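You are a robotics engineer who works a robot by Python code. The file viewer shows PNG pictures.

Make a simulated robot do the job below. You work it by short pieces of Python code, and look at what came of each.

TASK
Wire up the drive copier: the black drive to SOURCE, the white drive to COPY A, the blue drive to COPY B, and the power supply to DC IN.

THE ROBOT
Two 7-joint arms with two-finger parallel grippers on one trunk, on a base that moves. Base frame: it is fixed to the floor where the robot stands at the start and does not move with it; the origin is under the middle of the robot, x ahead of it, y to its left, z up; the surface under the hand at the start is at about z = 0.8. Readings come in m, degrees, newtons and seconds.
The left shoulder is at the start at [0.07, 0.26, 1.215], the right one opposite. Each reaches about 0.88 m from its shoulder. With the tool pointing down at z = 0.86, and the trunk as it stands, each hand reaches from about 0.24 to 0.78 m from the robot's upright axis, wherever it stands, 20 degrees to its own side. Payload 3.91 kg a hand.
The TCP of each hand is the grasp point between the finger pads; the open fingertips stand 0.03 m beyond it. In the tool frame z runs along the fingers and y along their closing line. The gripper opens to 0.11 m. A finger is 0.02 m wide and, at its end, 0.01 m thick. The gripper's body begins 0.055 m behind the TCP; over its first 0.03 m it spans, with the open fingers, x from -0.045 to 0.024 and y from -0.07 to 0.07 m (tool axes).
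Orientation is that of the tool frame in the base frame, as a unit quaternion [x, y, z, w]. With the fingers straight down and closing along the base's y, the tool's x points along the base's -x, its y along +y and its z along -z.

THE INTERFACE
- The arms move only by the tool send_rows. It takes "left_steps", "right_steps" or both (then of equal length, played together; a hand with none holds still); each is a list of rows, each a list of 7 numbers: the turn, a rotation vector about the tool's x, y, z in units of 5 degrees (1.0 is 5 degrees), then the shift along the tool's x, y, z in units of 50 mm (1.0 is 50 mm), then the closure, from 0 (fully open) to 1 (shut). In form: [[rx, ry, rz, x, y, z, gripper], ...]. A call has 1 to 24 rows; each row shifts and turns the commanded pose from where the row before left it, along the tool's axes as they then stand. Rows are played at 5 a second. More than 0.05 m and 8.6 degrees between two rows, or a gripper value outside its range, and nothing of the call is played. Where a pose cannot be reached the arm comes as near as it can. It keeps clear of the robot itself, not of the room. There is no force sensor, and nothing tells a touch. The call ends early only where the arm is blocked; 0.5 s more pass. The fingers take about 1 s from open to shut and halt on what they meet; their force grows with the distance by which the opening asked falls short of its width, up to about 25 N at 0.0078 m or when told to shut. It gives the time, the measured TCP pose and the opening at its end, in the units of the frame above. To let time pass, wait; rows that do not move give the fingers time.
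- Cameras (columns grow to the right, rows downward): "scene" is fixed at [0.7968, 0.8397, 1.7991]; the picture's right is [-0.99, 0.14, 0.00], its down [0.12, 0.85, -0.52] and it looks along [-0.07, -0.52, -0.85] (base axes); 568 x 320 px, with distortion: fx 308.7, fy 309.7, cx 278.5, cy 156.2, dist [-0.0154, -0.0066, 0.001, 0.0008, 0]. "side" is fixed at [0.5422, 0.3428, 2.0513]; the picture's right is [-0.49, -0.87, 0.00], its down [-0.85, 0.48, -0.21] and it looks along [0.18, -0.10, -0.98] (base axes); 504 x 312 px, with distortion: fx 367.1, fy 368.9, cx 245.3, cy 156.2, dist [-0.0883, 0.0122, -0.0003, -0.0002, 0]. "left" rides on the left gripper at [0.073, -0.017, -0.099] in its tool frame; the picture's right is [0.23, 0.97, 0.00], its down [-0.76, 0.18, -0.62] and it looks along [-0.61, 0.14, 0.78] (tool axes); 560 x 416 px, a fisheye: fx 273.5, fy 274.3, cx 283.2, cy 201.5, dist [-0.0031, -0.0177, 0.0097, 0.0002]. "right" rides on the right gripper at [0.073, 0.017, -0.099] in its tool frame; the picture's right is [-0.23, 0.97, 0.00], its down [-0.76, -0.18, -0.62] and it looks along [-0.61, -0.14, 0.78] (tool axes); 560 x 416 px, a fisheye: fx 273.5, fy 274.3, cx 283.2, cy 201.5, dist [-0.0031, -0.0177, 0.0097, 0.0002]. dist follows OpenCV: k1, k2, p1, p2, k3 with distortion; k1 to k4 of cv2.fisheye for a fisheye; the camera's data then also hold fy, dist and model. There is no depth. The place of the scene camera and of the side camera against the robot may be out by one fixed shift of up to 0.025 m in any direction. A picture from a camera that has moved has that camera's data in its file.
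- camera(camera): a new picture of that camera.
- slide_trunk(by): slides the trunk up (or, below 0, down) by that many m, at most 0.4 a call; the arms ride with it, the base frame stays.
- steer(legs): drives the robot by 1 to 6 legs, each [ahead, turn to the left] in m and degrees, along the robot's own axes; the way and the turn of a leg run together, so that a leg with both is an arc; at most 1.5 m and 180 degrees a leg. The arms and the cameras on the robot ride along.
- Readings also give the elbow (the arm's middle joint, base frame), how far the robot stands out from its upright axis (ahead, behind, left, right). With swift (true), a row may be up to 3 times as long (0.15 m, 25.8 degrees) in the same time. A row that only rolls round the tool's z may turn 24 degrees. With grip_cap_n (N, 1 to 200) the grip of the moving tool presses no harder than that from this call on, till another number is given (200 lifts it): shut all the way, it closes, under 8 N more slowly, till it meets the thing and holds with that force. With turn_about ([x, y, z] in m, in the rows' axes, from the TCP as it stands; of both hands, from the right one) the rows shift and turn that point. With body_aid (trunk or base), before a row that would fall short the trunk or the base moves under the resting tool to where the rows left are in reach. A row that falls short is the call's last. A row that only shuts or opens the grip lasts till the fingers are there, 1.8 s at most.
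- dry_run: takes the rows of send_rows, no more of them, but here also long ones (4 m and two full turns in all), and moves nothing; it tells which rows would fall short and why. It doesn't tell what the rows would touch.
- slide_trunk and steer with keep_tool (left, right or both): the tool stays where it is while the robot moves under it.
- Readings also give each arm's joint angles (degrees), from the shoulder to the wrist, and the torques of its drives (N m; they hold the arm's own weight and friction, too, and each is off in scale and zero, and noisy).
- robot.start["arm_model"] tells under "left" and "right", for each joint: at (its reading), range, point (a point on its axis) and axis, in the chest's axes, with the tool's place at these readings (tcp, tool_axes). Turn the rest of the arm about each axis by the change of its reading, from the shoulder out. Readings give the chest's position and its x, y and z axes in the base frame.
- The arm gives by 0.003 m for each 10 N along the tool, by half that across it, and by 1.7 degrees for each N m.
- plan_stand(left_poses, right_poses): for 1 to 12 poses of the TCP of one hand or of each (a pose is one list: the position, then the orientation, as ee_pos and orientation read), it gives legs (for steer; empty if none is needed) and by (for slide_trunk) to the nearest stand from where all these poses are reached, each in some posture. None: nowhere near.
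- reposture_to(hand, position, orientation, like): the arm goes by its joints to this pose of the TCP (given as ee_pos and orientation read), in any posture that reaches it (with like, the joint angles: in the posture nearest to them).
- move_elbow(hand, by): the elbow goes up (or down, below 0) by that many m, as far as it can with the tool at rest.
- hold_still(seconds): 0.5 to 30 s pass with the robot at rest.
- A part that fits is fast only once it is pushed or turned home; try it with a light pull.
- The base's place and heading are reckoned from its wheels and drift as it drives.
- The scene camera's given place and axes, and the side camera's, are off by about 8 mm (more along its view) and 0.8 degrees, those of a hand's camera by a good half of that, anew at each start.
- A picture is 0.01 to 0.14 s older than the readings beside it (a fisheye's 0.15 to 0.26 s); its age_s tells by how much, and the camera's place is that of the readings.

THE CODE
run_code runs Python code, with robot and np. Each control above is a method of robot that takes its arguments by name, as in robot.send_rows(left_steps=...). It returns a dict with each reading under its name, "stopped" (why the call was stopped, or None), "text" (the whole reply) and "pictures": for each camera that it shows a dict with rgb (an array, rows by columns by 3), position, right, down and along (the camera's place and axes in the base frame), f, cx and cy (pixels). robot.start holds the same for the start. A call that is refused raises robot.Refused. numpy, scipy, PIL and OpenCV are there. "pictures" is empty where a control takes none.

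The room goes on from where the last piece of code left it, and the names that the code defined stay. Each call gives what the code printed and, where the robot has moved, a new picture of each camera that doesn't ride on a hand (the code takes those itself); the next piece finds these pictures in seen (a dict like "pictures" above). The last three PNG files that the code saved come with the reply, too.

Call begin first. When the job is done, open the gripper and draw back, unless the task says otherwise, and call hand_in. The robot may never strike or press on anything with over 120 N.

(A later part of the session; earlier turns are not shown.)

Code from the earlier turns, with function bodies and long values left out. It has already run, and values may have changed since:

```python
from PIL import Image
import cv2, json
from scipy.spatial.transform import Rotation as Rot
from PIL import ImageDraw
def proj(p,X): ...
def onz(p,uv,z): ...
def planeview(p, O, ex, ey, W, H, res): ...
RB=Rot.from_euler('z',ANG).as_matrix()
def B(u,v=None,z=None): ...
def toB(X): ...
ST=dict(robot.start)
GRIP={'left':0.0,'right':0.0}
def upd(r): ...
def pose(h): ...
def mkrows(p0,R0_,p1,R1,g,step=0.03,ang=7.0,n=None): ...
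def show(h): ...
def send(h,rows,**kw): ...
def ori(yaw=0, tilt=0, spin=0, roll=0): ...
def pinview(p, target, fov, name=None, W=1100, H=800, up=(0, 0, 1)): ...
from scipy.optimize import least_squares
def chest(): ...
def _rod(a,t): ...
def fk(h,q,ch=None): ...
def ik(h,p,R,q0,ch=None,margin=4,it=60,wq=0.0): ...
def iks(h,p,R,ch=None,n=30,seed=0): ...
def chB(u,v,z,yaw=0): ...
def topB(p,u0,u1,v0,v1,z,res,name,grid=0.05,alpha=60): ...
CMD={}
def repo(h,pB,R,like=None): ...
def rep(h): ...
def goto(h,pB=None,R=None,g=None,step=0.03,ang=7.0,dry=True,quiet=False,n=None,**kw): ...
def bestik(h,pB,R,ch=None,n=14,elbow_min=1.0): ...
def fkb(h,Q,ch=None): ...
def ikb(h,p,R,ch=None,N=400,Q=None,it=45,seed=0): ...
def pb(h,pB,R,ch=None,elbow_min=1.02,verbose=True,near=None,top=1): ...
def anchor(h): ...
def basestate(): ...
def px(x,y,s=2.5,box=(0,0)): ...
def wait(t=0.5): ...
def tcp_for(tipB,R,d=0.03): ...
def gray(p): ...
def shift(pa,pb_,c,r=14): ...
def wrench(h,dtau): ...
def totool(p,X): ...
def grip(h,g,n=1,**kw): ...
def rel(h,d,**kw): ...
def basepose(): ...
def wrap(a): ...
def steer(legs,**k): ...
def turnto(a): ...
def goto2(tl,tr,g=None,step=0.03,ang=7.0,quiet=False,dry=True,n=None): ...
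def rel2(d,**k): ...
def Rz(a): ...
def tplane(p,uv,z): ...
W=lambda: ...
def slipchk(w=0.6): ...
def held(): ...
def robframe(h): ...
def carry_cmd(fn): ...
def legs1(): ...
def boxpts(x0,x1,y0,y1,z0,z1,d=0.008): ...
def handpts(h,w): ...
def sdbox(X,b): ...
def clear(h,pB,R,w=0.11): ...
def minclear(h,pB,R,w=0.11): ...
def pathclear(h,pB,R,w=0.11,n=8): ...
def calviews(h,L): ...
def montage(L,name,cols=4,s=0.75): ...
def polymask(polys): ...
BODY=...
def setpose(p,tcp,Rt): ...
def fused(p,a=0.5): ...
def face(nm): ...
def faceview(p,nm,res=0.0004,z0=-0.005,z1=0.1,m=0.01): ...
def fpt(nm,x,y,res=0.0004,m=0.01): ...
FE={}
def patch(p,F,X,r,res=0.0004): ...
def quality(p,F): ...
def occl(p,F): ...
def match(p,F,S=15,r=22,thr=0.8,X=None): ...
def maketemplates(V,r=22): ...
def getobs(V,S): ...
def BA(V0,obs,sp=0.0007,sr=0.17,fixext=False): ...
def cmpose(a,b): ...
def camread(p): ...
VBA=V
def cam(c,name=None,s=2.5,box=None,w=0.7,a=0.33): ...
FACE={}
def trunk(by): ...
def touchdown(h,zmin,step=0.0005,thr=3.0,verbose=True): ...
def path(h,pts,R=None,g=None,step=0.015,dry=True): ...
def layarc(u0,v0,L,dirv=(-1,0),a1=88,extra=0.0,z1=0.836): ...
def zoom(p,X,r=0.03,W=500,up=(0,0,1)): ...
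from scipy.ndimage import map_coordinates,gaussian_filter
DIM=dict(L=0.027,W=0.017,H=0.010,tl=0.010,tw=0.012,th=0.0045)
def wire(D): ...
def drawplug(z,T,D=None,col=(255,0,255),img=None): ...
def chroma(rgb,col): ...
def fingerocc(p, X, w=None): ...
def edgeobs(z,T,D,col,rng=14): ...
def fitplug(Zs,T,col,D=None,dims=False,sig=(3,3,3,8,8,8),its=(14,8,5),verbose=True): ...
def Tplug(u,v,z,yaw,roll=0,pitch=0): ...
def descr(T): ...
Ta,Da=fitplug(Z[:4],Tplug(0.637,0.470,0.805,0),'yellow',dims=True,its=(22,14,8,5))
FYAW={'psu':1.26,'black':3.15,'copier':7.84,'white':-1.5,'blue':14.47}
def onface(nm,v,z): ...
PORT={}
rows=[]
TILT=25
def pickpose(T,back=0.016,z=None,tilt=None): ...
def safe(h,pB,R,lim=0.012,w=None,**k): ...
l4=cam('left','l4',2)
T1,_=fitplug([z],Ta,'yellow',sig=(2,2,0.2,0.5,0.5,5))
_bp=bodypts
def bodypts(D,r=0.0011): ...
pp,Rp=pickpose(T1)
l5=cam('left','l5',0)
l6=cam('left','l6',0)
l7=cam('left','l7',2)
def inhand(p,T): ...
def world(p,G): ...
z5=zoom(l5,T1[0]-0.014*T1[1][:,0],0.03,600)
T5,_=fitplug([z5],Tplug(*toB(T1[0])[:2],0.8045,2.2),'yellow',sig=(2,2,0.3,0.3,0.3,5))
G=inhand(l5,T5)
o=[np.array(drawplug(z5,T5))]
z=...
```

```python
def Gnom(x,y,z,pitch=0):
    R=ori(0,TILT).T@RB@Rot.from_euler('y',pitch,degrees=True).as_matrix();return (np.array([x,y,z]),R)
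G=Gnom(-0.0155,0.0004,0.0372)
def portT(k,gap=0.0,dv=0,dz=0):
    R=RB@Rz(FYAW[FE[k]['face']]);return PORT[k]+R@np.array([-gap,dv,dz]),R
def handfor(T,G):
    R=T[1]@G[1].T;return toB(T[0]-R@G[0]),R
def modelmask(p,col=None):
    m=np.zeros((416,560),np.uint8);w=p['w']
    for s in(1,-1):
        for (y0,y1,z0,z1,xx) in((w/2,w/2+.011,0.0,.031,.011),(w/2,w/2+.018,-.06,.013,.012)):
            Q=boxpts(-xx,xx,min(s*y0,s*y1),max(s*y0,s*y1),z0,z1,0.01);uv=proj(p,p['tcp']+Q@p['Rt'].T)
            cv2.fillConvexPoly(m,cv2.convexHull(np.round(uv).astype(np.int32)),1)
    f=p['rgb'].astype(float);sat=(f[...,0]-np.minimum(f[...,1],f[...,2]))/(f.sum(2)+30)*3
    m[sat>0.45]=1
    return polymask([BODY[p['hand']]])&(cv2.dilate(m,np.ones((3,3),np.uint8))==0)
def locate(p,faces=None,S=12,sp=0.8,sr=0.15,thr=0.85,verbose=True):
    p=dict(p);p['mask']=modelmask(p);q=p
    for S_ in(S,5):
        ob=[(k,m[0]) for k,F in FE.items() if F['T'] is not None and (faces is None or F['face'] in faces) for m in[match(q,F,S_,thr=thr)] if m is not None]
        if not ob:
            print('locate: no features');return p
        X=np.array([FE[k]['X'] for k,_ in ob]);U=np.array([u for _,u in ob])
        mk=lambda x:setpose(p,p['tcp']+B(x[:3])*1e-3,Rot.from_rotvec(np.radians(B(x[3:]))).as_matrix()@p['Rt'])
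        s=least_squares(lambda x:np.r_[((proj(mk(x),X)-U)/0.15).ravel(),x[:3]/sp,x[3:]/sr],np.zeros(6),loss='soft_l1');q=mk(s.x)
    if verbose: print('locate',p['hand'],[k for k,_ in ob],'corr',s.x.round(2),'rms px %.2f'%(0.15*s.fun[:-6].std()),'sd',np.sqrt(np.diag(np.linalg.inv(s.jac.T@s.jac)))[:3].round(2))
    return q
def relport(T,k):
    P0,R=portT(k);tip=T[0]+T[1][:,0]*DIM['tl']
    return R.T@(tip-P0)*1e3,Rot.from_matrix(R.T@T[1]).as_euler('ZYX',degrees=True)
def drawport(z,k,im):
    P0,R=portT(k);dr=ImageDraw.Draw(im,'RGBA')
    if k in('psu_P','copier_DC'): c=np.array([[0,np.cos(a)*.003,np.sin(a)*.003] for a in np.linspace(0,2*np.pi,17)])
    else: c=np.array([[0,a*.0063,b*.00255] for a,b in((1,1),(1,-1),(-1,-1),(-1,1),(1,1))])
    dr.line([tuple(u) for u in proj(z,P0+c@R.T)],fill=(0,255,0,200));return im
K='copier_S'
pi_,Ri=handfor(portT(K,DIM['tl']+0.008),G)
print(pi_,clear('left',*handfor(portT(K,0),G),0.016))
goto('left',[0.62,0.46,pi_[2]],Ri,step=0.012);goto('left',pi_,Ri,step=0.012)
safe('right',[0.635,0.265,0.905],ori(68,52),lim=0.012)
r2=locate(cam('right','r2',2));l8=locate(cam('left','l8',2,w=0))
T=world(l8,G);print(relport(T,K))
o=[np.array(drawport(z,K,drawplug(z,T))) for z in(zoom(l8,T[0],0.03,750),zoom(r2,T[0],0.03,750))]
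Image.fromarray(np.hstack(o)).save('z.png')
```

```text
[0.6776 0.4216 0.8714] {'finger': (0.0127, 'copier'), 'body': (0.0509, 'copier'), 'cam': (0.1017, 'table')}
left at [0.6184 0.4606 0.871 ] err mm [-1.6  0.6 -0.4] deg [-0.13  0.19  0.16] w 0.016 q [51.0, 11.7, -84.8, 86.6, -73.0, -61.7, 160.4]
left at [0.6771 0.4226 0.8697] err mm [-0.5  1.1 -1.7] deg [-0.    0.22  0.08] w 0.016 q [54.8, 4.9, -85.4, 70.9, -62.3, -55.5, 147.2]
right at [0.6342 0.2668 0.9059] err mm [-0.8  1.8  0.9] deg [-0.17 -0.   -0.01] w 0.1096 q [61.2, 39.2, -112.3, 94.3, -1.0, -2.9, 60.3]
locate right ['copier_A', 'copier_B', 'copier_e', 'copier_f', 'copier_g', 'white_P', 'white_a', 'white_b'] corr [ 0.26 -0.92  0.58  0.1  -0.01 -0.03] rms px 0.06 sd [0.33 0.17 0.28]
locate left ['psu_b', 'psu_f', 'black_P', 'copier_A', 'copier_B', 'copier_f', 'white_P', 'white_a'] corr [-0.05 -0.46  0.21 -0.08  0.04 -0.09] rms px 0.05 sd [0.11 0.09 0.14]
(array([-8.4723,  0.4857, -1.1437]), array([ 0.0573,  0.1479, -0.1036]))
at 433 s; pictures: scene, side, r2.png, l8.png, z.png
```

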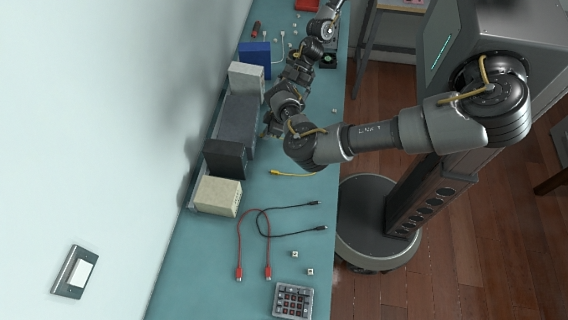

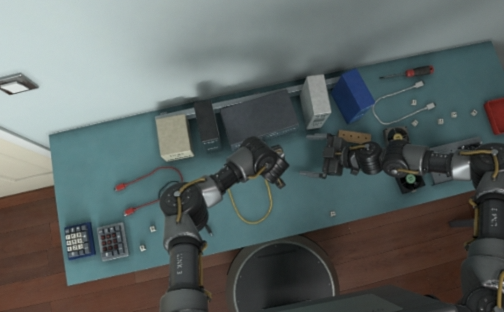

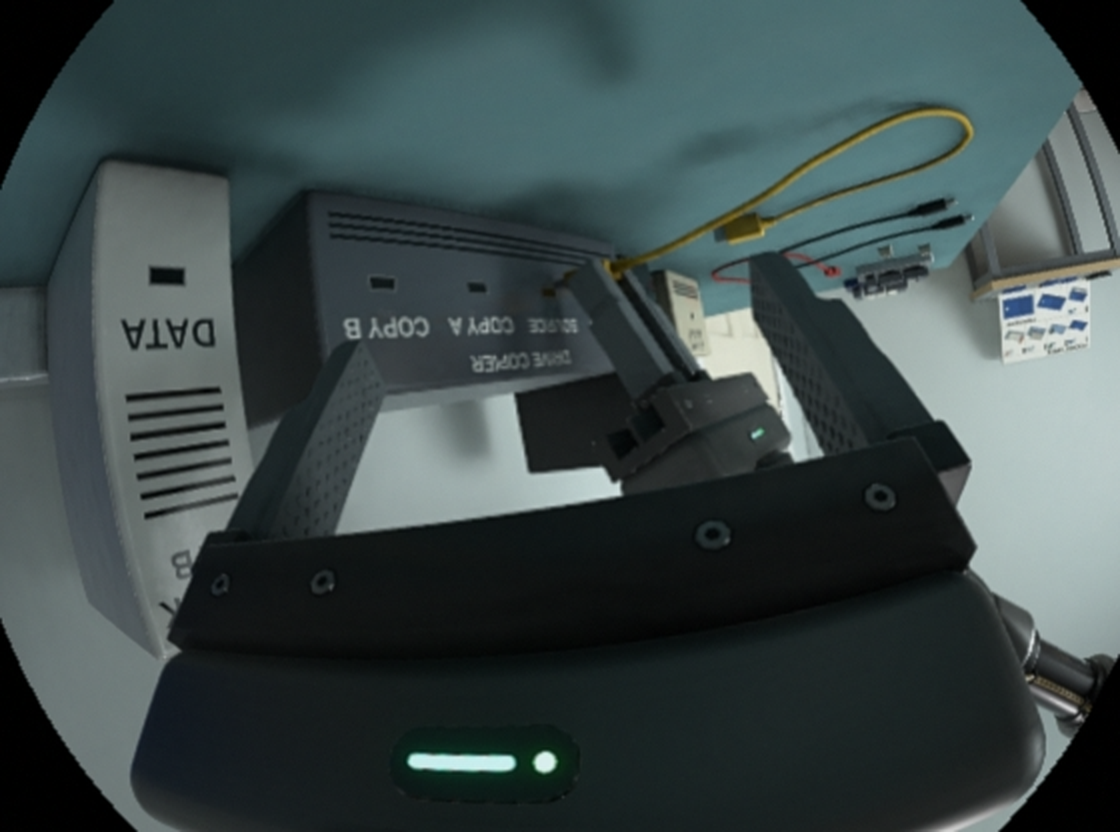

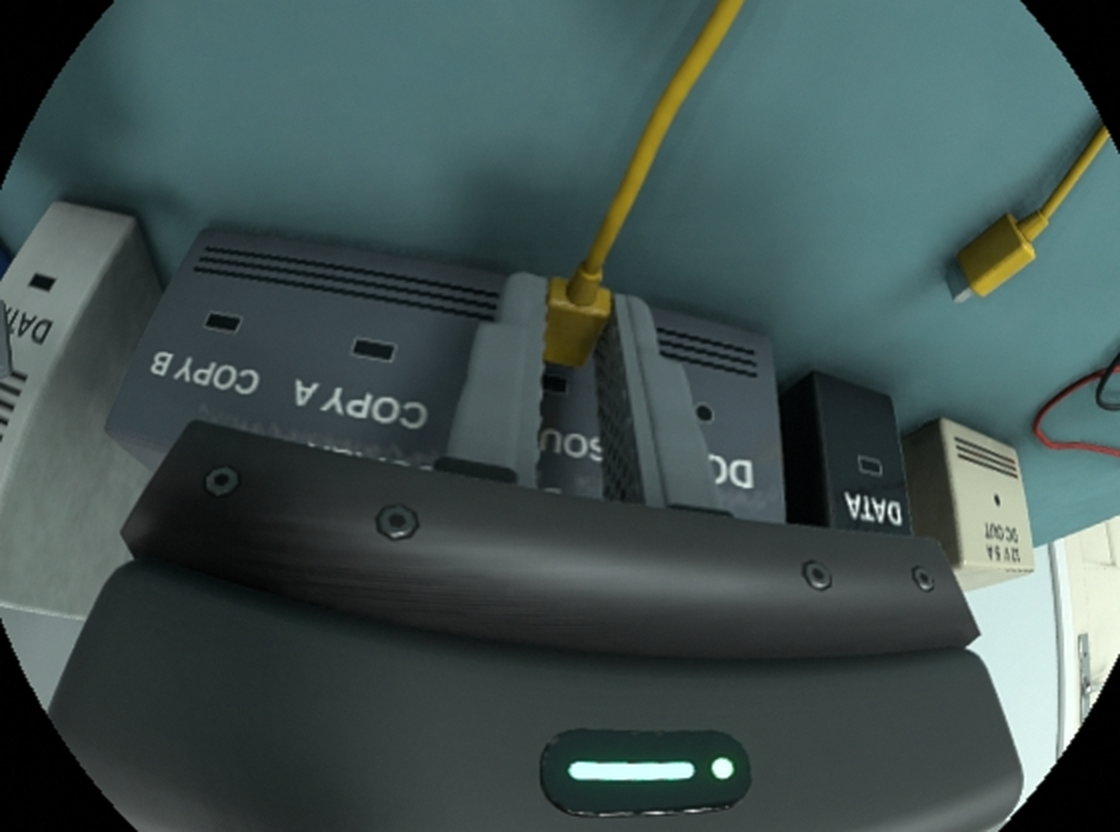

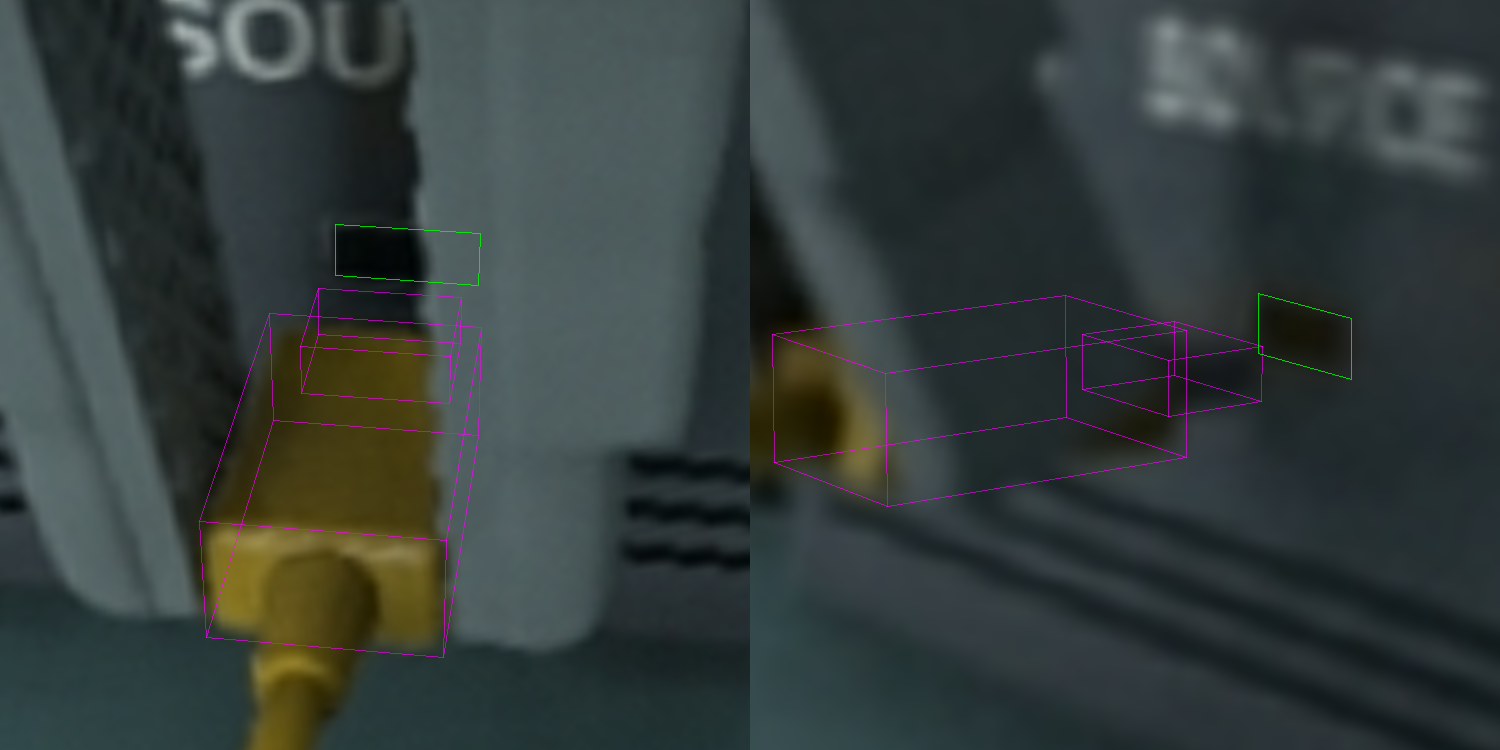

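```python
def look(h,K,G,faces=None,verbose=False,w=0.5):
    p=locate(cam(h,w=w),faces,verbose=verbose);T=world(p,G);e,a=relport(T,K);return p,T,e,a
def align(h,K,G,gap,tol=0.2,n=5,faces=None):
    R=portT(K)[1]
    for i in range(n):
        p,T,e,a=look(h,K,G,faces)
        print('align',e.round(2),a.round(2))
        d=np.array([-gap*1e3-e[0],-e[1],-e[2]])
        if abs(d[1])<tol and abs(d[2])<tol and abs(d[0])<0.7: break
        rel(h,toB(R@d*1e-3),quiet=True,dry=False,step=0.006)
    return p,T,e
def tipwrench(h,dtau,K): return Rz(-FYAW[FE[K]['face']])@wrench(h,dtau)
def push(h,K,G,total,step=0.001,fmax=12,T0=None,faces=None,steer_=True):
    R=portT(K)[1];s=0;log=[]
    if T0 is None: T0=np.array(ST[h+'_joint torques'])
    e=None
    while s<total-1e-9:
        d=np.array([step,0,0.])
        if steer_ and e is not None and e[0]<1.0: d[1:]=-0.6*e[1:]*1e-3
        rel(h,toB(R@d),quiet=True,dry=False);s+=step
        t1=np.array(ST[h+'_joint torques'])
        p,T,e,a=look(h,K,G,faces);t=(t1+np.array(ST[h+'_joint torques']))/2
        F=tipwrench(h,t-T0,K);print('s %.1f'%(s*1e3),'tip',e.round(2),'ang',a.round(2),'F',F.round(1),ST[h+'_width'])
        if np.linalg.norm(F)>fmax: break
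    return p,T,e,T0
p,T,e=align('left',K,G,0.003)
p,T,e,T0=push('left',K,G,0.008)
r3=locate(cam('right',w=0))
def dual(p,r,T,K,name='z.png',rad=0.03):
    o=[np.array(drawport(z,K,drawplug(z,T))) for z in[zoom(q,T[0],rad,750) for q in(p,r) if q is not None]]
    Image.fromarray(np.hstack(o)).save(name)
dual(p,r3,T,K)
```

```text
align [-8.46  0.5  -1.17] [ 0.06  0.15 -0.1 ]
align [-3.37 -0.4  -0.32] [ 0.07  0.18 -0.12]
align [-3.06  0.67  0.35] [ 0.09  0.13 -0.1 ]
align [-2.98 -0.65  0.19] [ 0.06  0.18 -0.11]
align [-2.82  0.36 -0.03] [ 0.08  0.22 -0.1 ]
s 1.0 tip [-1.76  0.14  0.77] ang [ 0.08  0.19 -0.1 ] F [-0.   0.2  0.4] 0.016
s 2.0 tip [-1.   -0.14 -0.23] ang [ 0.08  0.2  -0.08] F [-0.   0.4  0.7] 0.016
s 3.0 tip [-0.   -0.4  -0.08] ang [ 0.08  0.13 -0.09] F [ 1.   0.3 -1.5] 0.016
s 4.0 tip [ 0.66  0.39 -0.06] ang [ 0.04  0.22 -0.11] F [ 1.   0.6 -0.5] 0.016
s 5.0 tip [ 1.46  0.01 -0.05] ang [ 0.16  0.18 -0.03] F [ 1.5 -0.7 -0.4] 0.016
s 6.0 tip [ 1.69 -0.19 -0.05] ang [ 0.1   0.25 -0.08] F [ 2.6 -0.7 -0.5] 0.016
s 7.0 tip [ 2.36 -0.14 -0.04] ang [ 0.08  0.33 -0.09] F [ 4.1 -0.5 -0.2] 0.016
left at [0.6878 0.4235 0.8719] err mm [-3.4  0.5 -0.3] deg [-0.11  0.31 -0.06] w 0.016 q [55.5, 4.5, -85.2, 68.6, -60.9, -54.0, 144.9]
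s 8.0 tip [ 2.52 -0.11 -0.05] ang [ 0.07  0.36 -0.1 ] F [ 4.9 -0.8  0. ] 0.016
locate right ['copier_A', 'copier_B', 'copier_f', 'copier_g', 'white_P', 'white_a', 'white_b'] corr [-0.07 -0.9   0.72  0.09 -0.01 -0.01] rms px 0.06 sd [0.32 0.19 0.28]
at 446 s; pictures: scene, side, z.png
```

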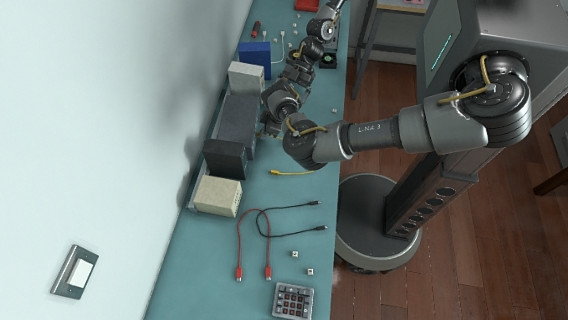

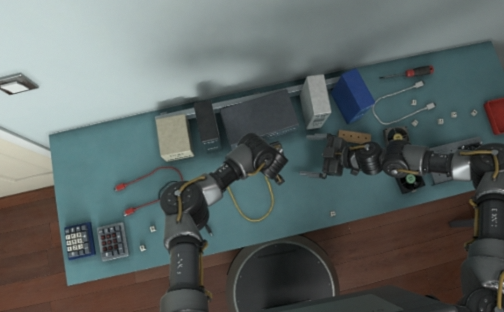

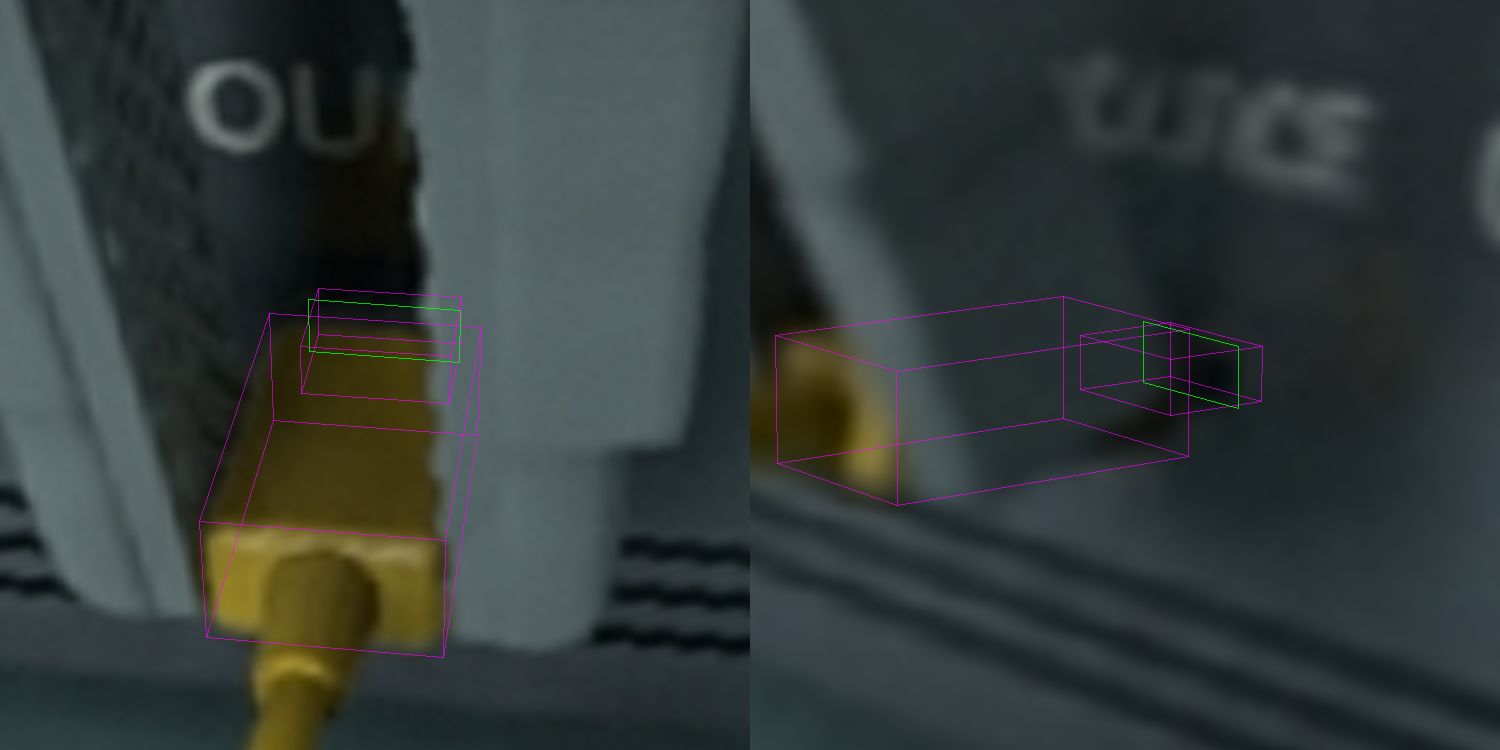

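```python
p,T,e,T0=push('left',K,G,0.008,fmax=14,T0=T0)
r4=cam('right',w=0)
def featshift(pa,pb_,keys): return {k:shift(pa,pb_,proj(pa,FE[k]['X'])[0],9).round(2) for k in keys}
print(featshift(r3,r4,['copier_B','copier_A','copier_f','white_P']))
dual(p,locate(r4),T,K)
```

```text
left at [0.6893 0.424  0.8726] err mm [-2.9  0.9  0.4] deg [-0.11  0.31 -0.06] w 0.016 q [55.5, 4.5, -85.1, 68.4, -60.9, -53.8, 144.8]
s 1.0 tip [ 2.86 -0.04 -0.06] ang [ 0.05  0.5  -0.1 ] F [ 6.5 -1.   0.4] 0.016
left at [0.6896 0.4236 0.8714] err mm [-3.6  0.3 -0.8] deg [-0.07  0.55  0.07] w 0.016 q [55.6, 4.5, -85.1, 68.1, -60.8, -53.5, 144.5]
s 2.0 tip [ 3.87  0.09 -0.05] ang [ 0.06  0.55 -0.11] F [ 6.7 -1.   0.9] 0.016
left at [0.6897 0.4236 0.8715] err mm [-4.5  0.2 -0.7] deg [-0.21  0.66  0.05] w 0.016 q [55.6, 4.5, -85.0, 68.0, -60.9, -53.4, 144.5]
s 3.0 tip [ 4.15  0.09 -0.03] ang [ 0.01  0.9  -0.11] F [ 7.7 -0.5  3. ] 0.016
left at [0.6905 0.4235 0.8713] err mm [-4.7 -0.  -0.9] deg [-0.19  0.55  0.06] w 0.016 q [55.7, 4.3, -85.0, 67.6, -60.9, -53.3, 144.4]
s 4.0 tip [ 4.52  0.06 -0.04] ang [ 0.06  0.67 -0.08] F [ 9.7 -2.1 -0.1] 0.016
left at [0.6907 0.4236 0.8713] err mm [-5.5 -0.1 -0.9] deg [-0.27  0.53 -0.08] w 0.016 q [55.7, 4.4, -85.0, 67.7, -60.8, -53.2, 144.2]
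s 5.0 tip [ 4.9   0.05 -0.05] ang [-0.01  0.76 -0.1 ] F [10.4 -1.4  0.6] 0.016
left at [0.6932 0.4245 0.8722] err mm [-3.9  0.7  0. ] deg [0.01 0.59 0.22] w 0.016 q [55.8, 4.2, -85.0, 67.1, -60.5, -53.0, 143.7]
s 6.0 tip [ 7.73  0.02 -0.08] ang [ 0.13  0.69 -0.02] F [ 9.1 -1.9  0.3] 0.016
left at [0.6933 0.4246 0.8721] err mm [-4.8  0.6 -0.1] deg [-0.08  0.57  0.08] w 0.016 q [55.8, 4.3, -85.0, 67.0, -60.3, -53.0, 143.6]
s 7.0 tip [ 8.23  0.03 -0.09] ang [ 0.04  0.64 -0.09] F [ 9.4 -1.4 -0. ] 0.016
left at [0.6941 0.4236 0.8716] err mm [-5.  -0.5 -0.6] deg [0.01 0.59 0.22] w 0.016 q [55.9, 4.2, -85.0, 66.7, -60.2, -52.8, 143.4]
s 8.0 tip [ 9.04  0.01 -0.08] ang [ 0.13  0.63 -0.02] F [ 8.6 -2.3  0.7] 0.016
{'copier_B': array([-0.61, -0.23], dtype=float32), 'copier_A': array([-0.28, -0.17], dtype=float32), 'copier_f': array([-0.44, -0.  ], dtype=float32), 'white_P': array([-0.8 , -0.29], dtype=float32)}
locate right ['copier_A', 'copier_B', 'copier_f', 'copier_g', 'white_P', 'white_a', 'white_b'] corr [-0.51 -0.08 -0.11  0.01  0.03 -0.02] rms px 0.05 sd [0.33 0.18 0.28]
at 453 s; pictures: scene, side, z.png
```

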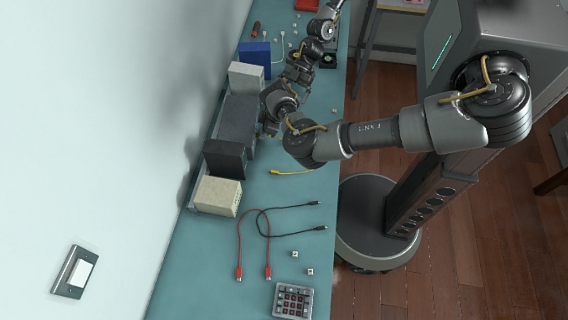

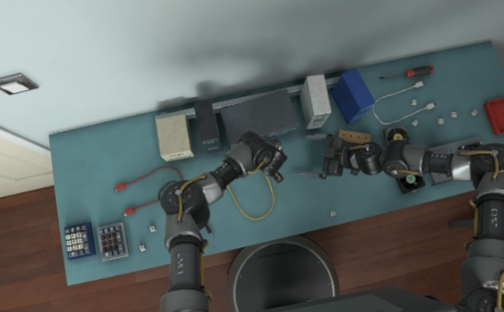

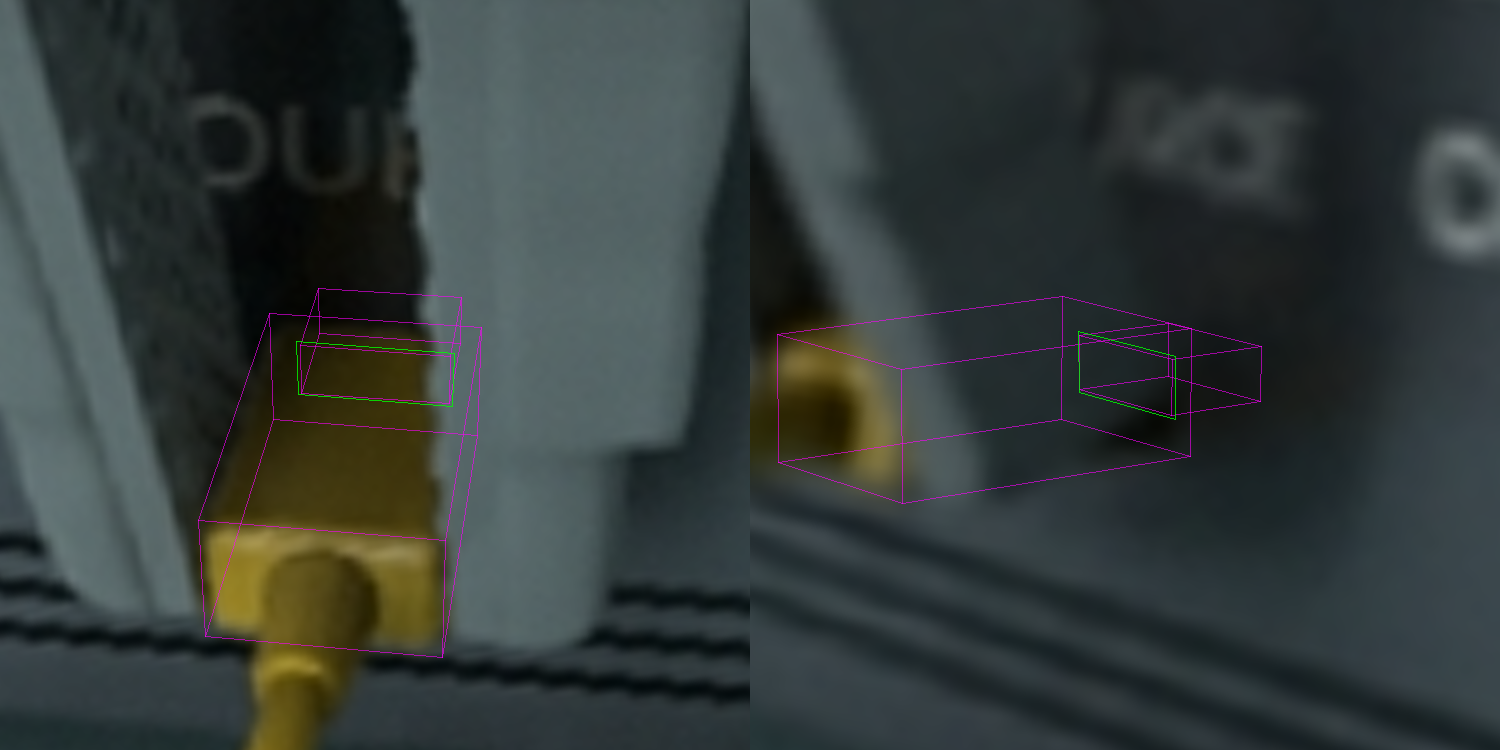

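```python
_goto=goto
def push(h,K,G,total,step=0.001,fmax=12,T0=None,faces=None,steer_=True):
    R=portT(K)[1];s=0
    if T0 is None: T0=np.array(ST[h+'_joint torques'])
    e=None
    while s<total-1e-9:
        d=np.array([step,0,0.])
        if steer_ and e is not None and e[0]<0.5: d[1:]=-0.4*e[1:]*1e-3
        nudge(h,R@d);s+=step
        t1=np.array(ST[h+'_joint torques'])
        p,T,e,a=look(h,K,G,faces);t=(t1+np.array(ST[h+'_joint torques']))/2
        F=tipwrench(h,t-T0,K);print('s %.1f'%(s*1e3),'tip',e.round(2),'ang',a.round(2),'F',F.round(1),ST[h+'_width'],'lag %.1f'%(1e3*R[:,0]@(CMD[h][0]-p['tcp'])))
        if np.linalg.norm(F)>fmax: break
    return p,T,e,T0
def nudge(h,d,n=1):
    p0,R0_=CMD[h];r=send(h,mkrows(p0,R0_,p0+d,R0_,GRIP[h],n=n));CMD[h]=(p0+d,R0_)
    if r['stopped'] or 'short' in r['text']: print(r['text']);raise RuntimeError('stopped')
p,T,e,T0=push('left',K,G,0.007,fmax=16,T0=T0)
```

```text
s 1.0 tip [ 9.26  0.03 -0.08] ang [ 0.05  0.71 -0.06] F [ 9.4 -1.   1.4] 0.016 lag 5.1
s 2.0 tip [ 9.28  0.01 -0.1 ] ang [-0.03  0.84 -0.09] F [12.  -1.2  0.5] 0.016 lag 6.0
s 3.0 tip [ 9.3   0.01 -0.12] ang [-0.08  0.95 -0.09] F [14.  -1.5  0.1] 0.016 lag 6.9
s 4.0 tip [ 9.31  0.   -0.12] ang [-0.04  1.04  0.02] F [16.3 -2.9  0.4] 0.016 lag 7.9
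at 457 s; pictures: scene, side
```

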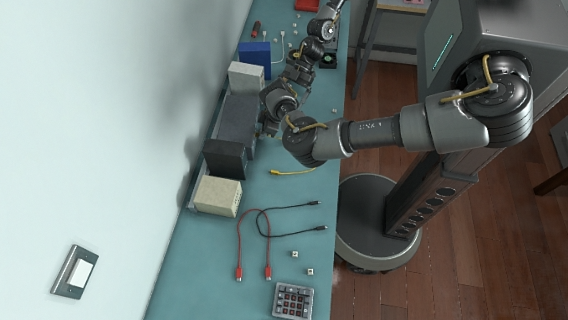

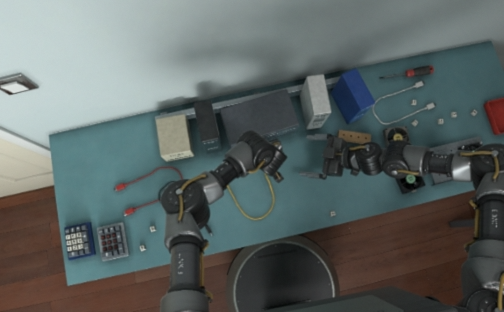

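```python
def unload(h,K,G,T0,pull=0.001):
    R=portT(K)[1]
    p,T,e,a=look(h,K,G);lag=R[:,0]@(CMD[h][0]-p['tcp'])
    for d in(lag*0.6,lag*0.4,pull,-pull):
        nudge(h,-R[:,0]*d);p,T,e,a=look(h,K,G)
        print('tip',e.round(2),'F',tipwrench(h,np.array(ST[h+'_joint torques'])-T0,K).round(1),'lag %.1f'%(1e3*R[:,0]@(CMD[h][0]-p['tcp'])))
    return T
def letgo(h,g=0.72):
    goto(h,g=g,n=4,quiet=True,dry=False)
    R=CMD[h][1];rel(h,toB(-R[:,2]*0.02),step=0.01,quiet=True);rel(h,toB(-R[:,2]*0.02)+[-0.005,0,0.01],quiet=True)
SEAT={}
SEAT[K]=unload('left',K,G,T0)
letgo('left')
l9=locate(cam('left','l9',2));r5=locate(cam('right',w=0))
Tn=portT(K,0)
dual(l9,r5,Tn,K)
```

```text
tip [ 9.36  0.01 -0.06] F [ 7.2 -0.8  0.3] lag 3.4
tip [ 9.35  0.01 -0.03] F [-0.6 -0.5  2. ] lag 0.4
tip [ 9.33  0.01 -0.02] F [-3.7  0.2  2.9] lag -0.6
tip [ 9.33  0.01 -0.03] F [-1.8 -0.6  1.5] lag 0.4
locate left ['black_P', 'black_a', 'black_b', 'copier_A', 'copier_B', 'copier_f', 'copier_g', 'copier_h', 'copier_j', 'white_P'] corr [-0.39  0.1   0.92 -0.07  0.04 -0.06] rms px 0.07 sd [0.18 0.13 0.15]
locate right ['copier_A', 'copier_B', 'copier_e', 'copier_f', 'copier_g', 'white_P', 'white_a', 'white_b'] corr [-0.32 -0.17  0.37  0.06  0.    0.01] rms px 0.05 sd [0.33 0.17 0.27]
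at 465 s; pictures: scene, side, l9.png, z.png
```

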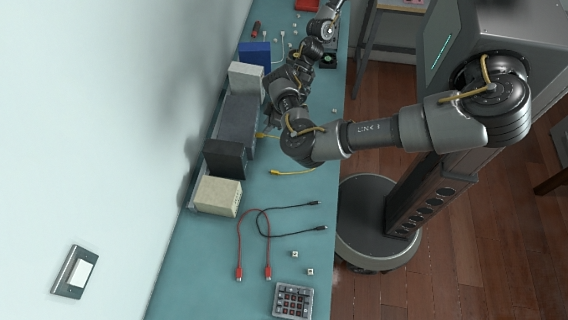

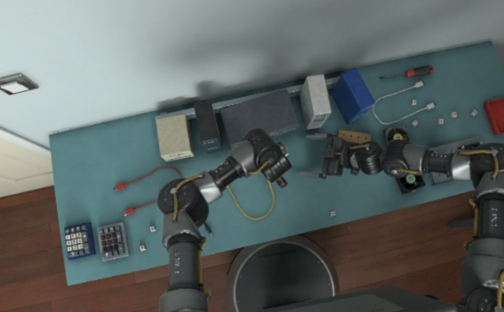

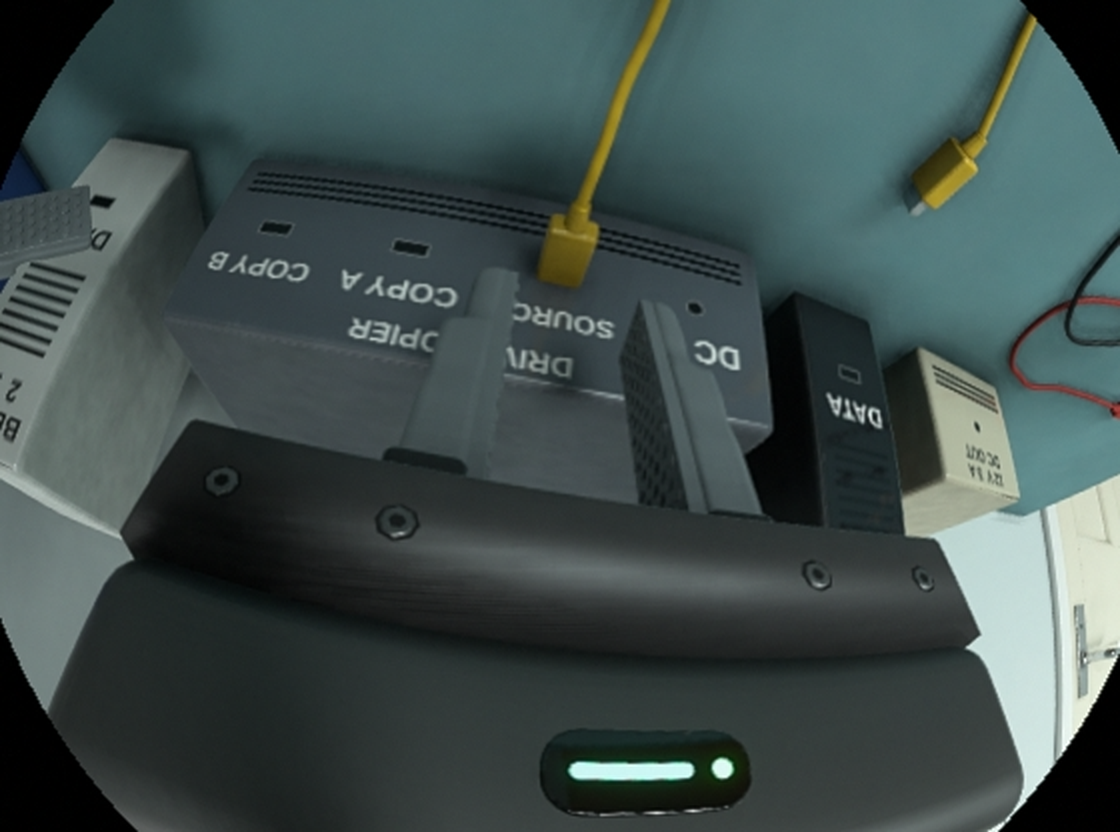

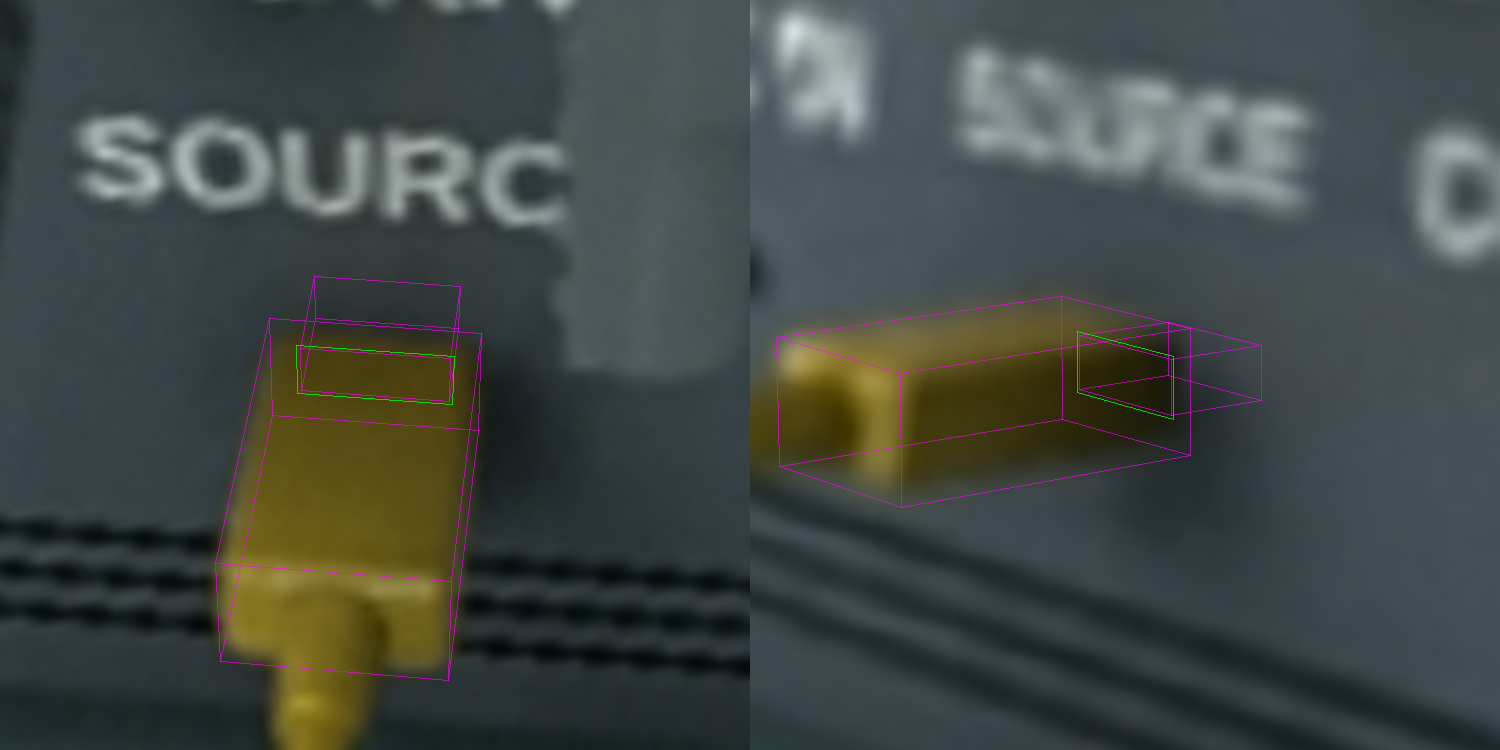

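```python
DONE={'copier_S'}
for k in DONE: FE[k]['T']=None
safe('right',[0.58,0.16,0.97],ori(70,35))
safe('left',[0.60,0.55,0.89],ori(-10,15),g=0.5)
p=locate(cam('left'));z=zoom(p,B(0.628,0.552,0.808),0.04,700)
Tb2,_=fitplug([z],Tplug(0.640,0.551,0.808,0,90),'yellow',sig=(5,5,0.3,1,1,10),its=(30,14,8,5));print(descr(Tb2))
drawplug(z,Tb2).save('z.png')
```

```text
right at [0.5804 0.1611 0.9699] err mm [ 0.4  1.1 -0.1] deg [-0.22  0.08 -0.11] w 0.1096 q [77.5, 53.5, -117.7, 114.2, -23.0, -10.3, 66.9]
left at [0.5981 0.5508 0.8898] err mm [-1.9  0.8 -0.2] deg [-0.11 -0.11  0.  ] w 0.0553 q [54.6, 28.1, -85.0, 99.8, -71.1, -44.9, 140.7]
locate left ['psu_P', 'psu_e'] corr [-0.52  0.72 -0.01  0.05  0.02  0.1 ] rms px 0.03 sd [0.82 0.66 0.54]
fit dx [ -7.43   3.94   0.18   0.49   0.97 -13.3    0.     0.     0.  ] n [75] rms mm 0.13 sd [0.8  1.33 0.12 0.53 0.25 4.99]
pos [0.6326 0.5508 0.8119] yaw 1.05 pitch(down+) 13.30 roll 90.62
at 469 s; pictures: scene, side, z.png
```

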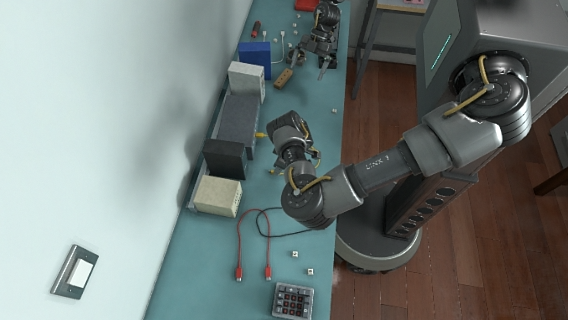

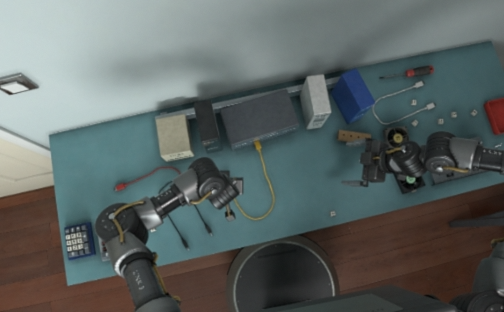

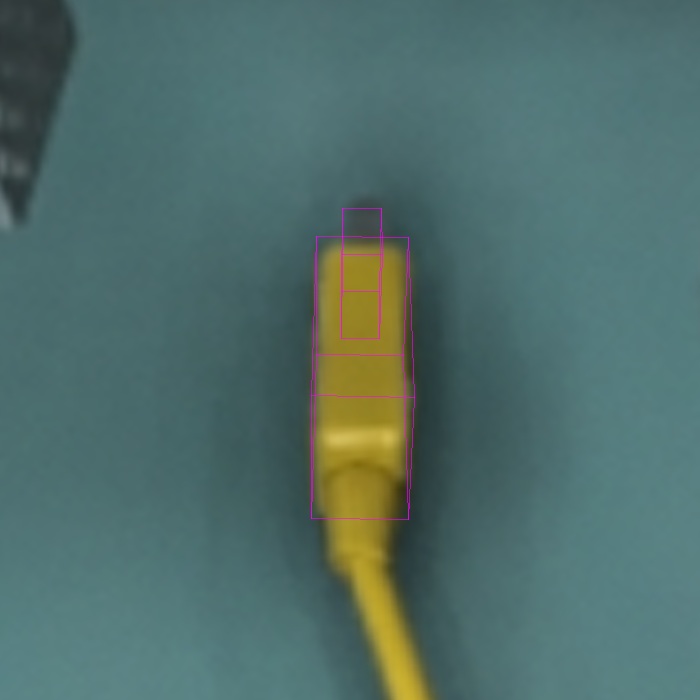

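```python
def tipover(h,c,yaw,side=1,tilt=8):
    R=ori(yaw,tilt);ey=toB(R[:,1])*side
    zc=0.8122+0.01*np.sin(np.radians(tilt))
    s=np.array([c[0],c[1],zc])+ey*(0.0275-0.005-0.005)
    goto(h,tcp_for(s,R)+[0,0,0.025],R,g=0.5,quiet=True);goto(h,tcp_for(s,R),R,step=0.01,quiet=True)
    rel(h,ey*0.021,step=0.003);rel(h,-ey*0.004+[0,0,0.03],step=0.012,quiet=True)
tipover('left',(0.624,0.551),0)
goto('left',[0.60,0.565,0.87],ori(0,25),g=0.68)
p=locate(cam('left','l10',2))
```

```text
left at [0.619  0.59   0.8433] err mm [-0.8  0.5  0. ] deg [-0.1  -0.13  0.22] w 0.0553 q [52.3, 28.1, -83.2, 84.6, -67.0, -37.2, 135.9]
left at [0.6001 0.5648 0.8692] err mm [ 0.1 -0.2 -0.8] deg [ 0.37 -0.15  0.19] w 0.035 q [49.5, 31.0, -87.3, 101.8, -57.7, -59.0, 140.6]
locate left ['psu_e'] corr [-0.6   0.49 -0.27 -0.01  0.03  0.09] rms px 0.02 sd [0.87 0.76 0.57]
at 475 s; pictures: scene, side, l10.png
```

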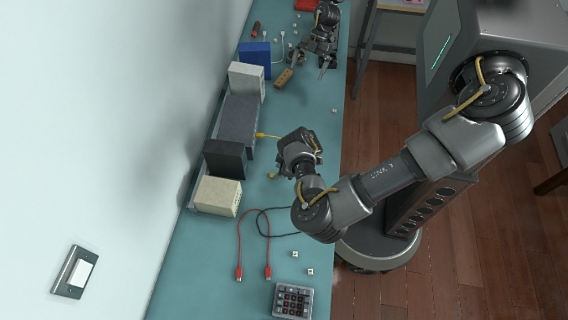

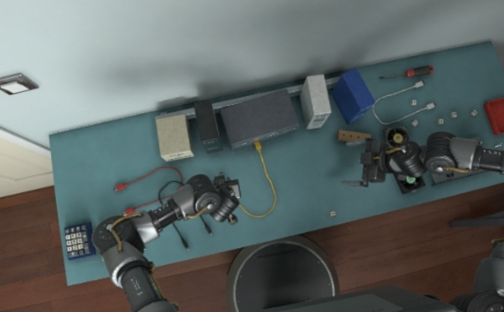

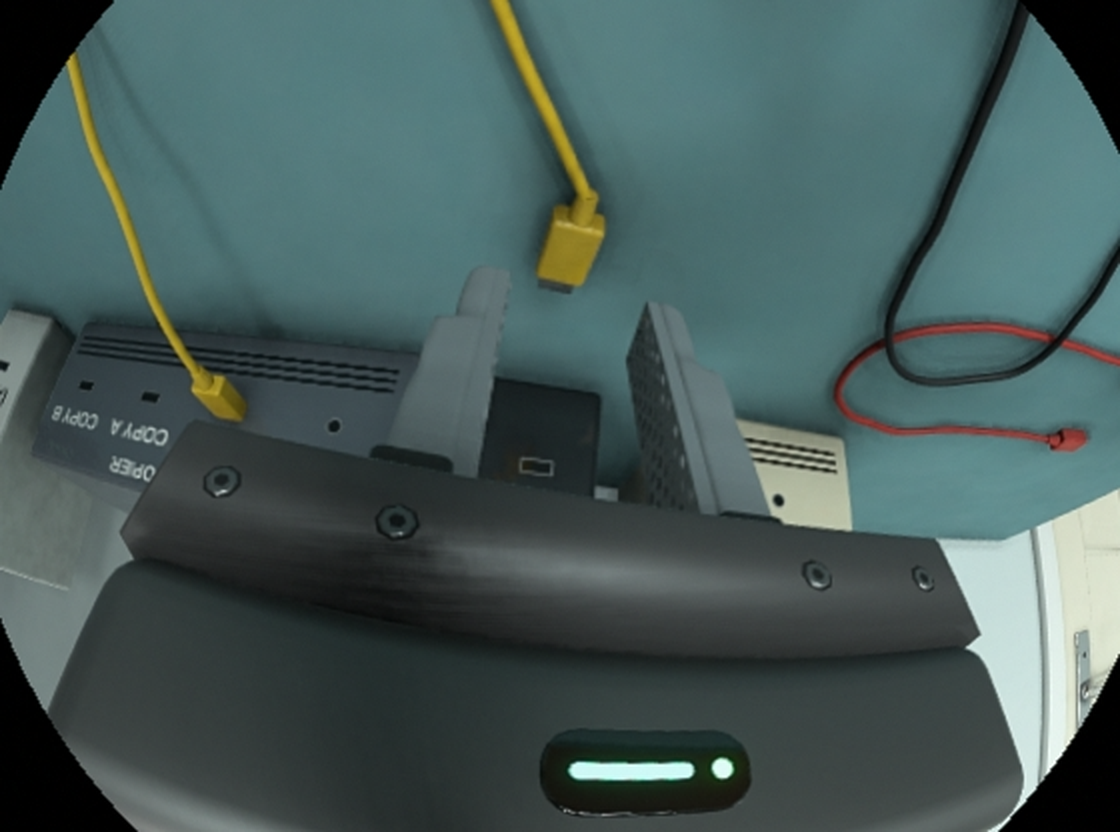

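```python
def flatfit(p,T,col,its=(30,18,10,6),sig=(6,6,0.05,0.05,0.05,12),verbose=True,rad=0.035,occ=True):
    d=toB(T[1][:,0]);T=Tplug(*toB(T[0])[:2],0.8052,np.degrees(np.arctan2(d[1],d[0])))
    z=zoom(p,T[0]-0.014*T[1][:,0],rad,700)
    if occ: z['occ']=[(p['tcp'],p['Rt'],p['w'])]
    T,_=fitplug([z],T,col,sig=sig,its=its,verbose=verbose);return T,z
def guess(p,rear,front,s=2):
    a=toB(onz(p,px(*rear,s),0.81));b=toB(onz(p,px(*front,s),0.81));return Tplug(b[0],b[1],0.8052,np.degrees(np.arctan2(*(b-a)[[1,0]])))
def handfit(p,G,col,sig=(2,0.3,0.3,0.1,0.1,0.1),verbose=True):
    T=world(p,G);z=zoom(p,T[0]-0.014*T[1][:,0],0.03,600);z['occ']=[(p['tcp'],p['Rt'],p['w'])]
    T2,_=fitplug([z],T,col,sig=sig,its=(12,8,6),verbose=verbose);return T[1].T@(T2[0]-T[0])*1e3,z
print('ref',handfit(l7,G,'yellow')[0],handfit(l6,G,'yellow')[0])
Gref=G;Tf,_=flatfit(l5,T1,'yellow');print('ref flat',inhand(l5,Tf)[0],G[0])
def descend(h,T,col):
    pp,Rp=pickpose(T)
    goto(h,pp+[0,0,0.022],Rp,g=0.68,quiet=True)
    p=cam(h);T,z=flatfit(p,T,col,its=(14,8,6),sig=(3,3,0.05,0.05,0.05,5));print(descr(T))
    pp,Rp=pickpose(T)
    goto(h,pp+[0,0,0.002],Rp,step=0.008,quiet=True)
    ok=touchdown(h,pp[2]-0.0035,0.0007,2.5,verbose=False);print('touch',ok,CMD[h][0][2],pose(h)[0][2])
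    rel(h,[0,0,0.0012],quiet=True)
    p=cam(h);T,z=flatfit(p,T,col,its=(10,6),sig=(2,2,0.05,0.05,0.05,3));print(descr(T))
    return p,T,z
def closelift(h,p,T,col,y=0.0004,lift=0.03):
    # height in the hand from the bench contact, forward offset from the picture
    R=CMD[h][1];tipc=p['tcp']+p['Rt'][:,2]*0.03;fw=T[1][:,0]@(T[0]-tipc)
    Gr=Gnom(0,0,0)[1];G=(np.array([0,y,0.03])+Gr[:,0]*fw+Gr[:,2]*UP,Gr)
    goto(h,g=0.82,n=2,quiet=True);grip(h,1.0,4);print(W())
    rel(h,[0,0,lift],step=0.008,quiet=True);q=cam(h);d,z=handfit(q,G,col);print('G',G[0],'fw',fw,'handfit',d.round(2),W())
    return G,q,z,d
UP=Gref[1][:,2]@(Gref[0]-[0,0,0.03]);print('UP',UP,'fw',Gref[1][:,0]@(Gref[0]-[0,0,0.03]))
Tg=guess(p,(580,222),(563,283));T,z=flatfit(p,Tg,'yellow');print(descr(T))
p,T,z=descend('left',T,'yellow')
G,q,z2,d=closelift('left',p,T,'yellow')
Image.fromarray(np.hstack([np.array(drawplug(z,T).resize((600,600))),np.array(drawplug(z2,world(q,G)))])).save('z.png')
```

```text
fit dx [ 0.13 -0.   -0.55 -0.01  0.02  0.    0.    0.    0.  ] n [19] rms mm 0.13 sd [0.59 0.3  0.42 0.1  0.1  0.1 ]
fit dx [-0.85 -0.    0.11  0.   -0.01 -0.    0.    0.    0.  ] n [19] rms mm 0.18 sd [0.4  0.3  0.28 0.1  0.1  0.1 ]
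ref [ 0.1329 -0.     -0.5531] [-0.8491 -0.      0.1107]
fit dx [-0.11  0.   -0.    0.01 -0.02  0.67  0.    0.    0.  ] n [75] rms mm 0.23 sd [0.15 0.09 0.05 0.05 0.05 0.28]
ref flat [-0.0149 -0.0007  0.0363] [-0.0155  0.0004  0.0372]
UP 2.5166990316962908e-05 fw 0.01709062218360111
fit dx [ 1.11 -1.46 -0.    0.   -0.01 -3.38  0.    0.    0.  ] n [75] rms mm 0.18 sd [0.12 0.08 0.05 0.05 0.05 0.28]
pos [0.6375 0.5639 0.8052] yaw -1.20 pitch(down+) -0.01 roll 0.00
fit dx [ 0.57 -0.08 -0.01  0.01 -0.    0.02  0.    0.    0.  ] n [72] rms mm 0.18 sd [0.13 0.09 0.05 0.05 0.05 0.28]
pos [0.6381 0.5638 0.8052] yaw -1.18 pitch(down+) -0.00 roll 0.01
touch True 0.8310154162285064 0.8313
fit dx [-0.2   0.2  -0.01  0.01 -0.02  0.66  0.    0.    0.  ] n [65] rms mm 0.30 sd [0.19 0.1  0.05 0.05 0.05 0.31]
pos [0.6379 0.564  0.8052] yaw -0.52 pitch(down+) -0.02 roll 0.01
(0.0163, 0.1096)
fit dx [-0.31  0.    0.43 -0.01 -0.02  0.    0.    0.    0.  ] n [18] rms mm 0.19 sd [0.57 0.3  0.42 0.1  0.1  0.1 ]
G [-0.0144  0.0004  0.0367] fw 0.01591764999198117 handfit [-0.31  0.    0.43] (0.0163, 0.1096)
at 484 s; pictures: scene, side, z.png
```

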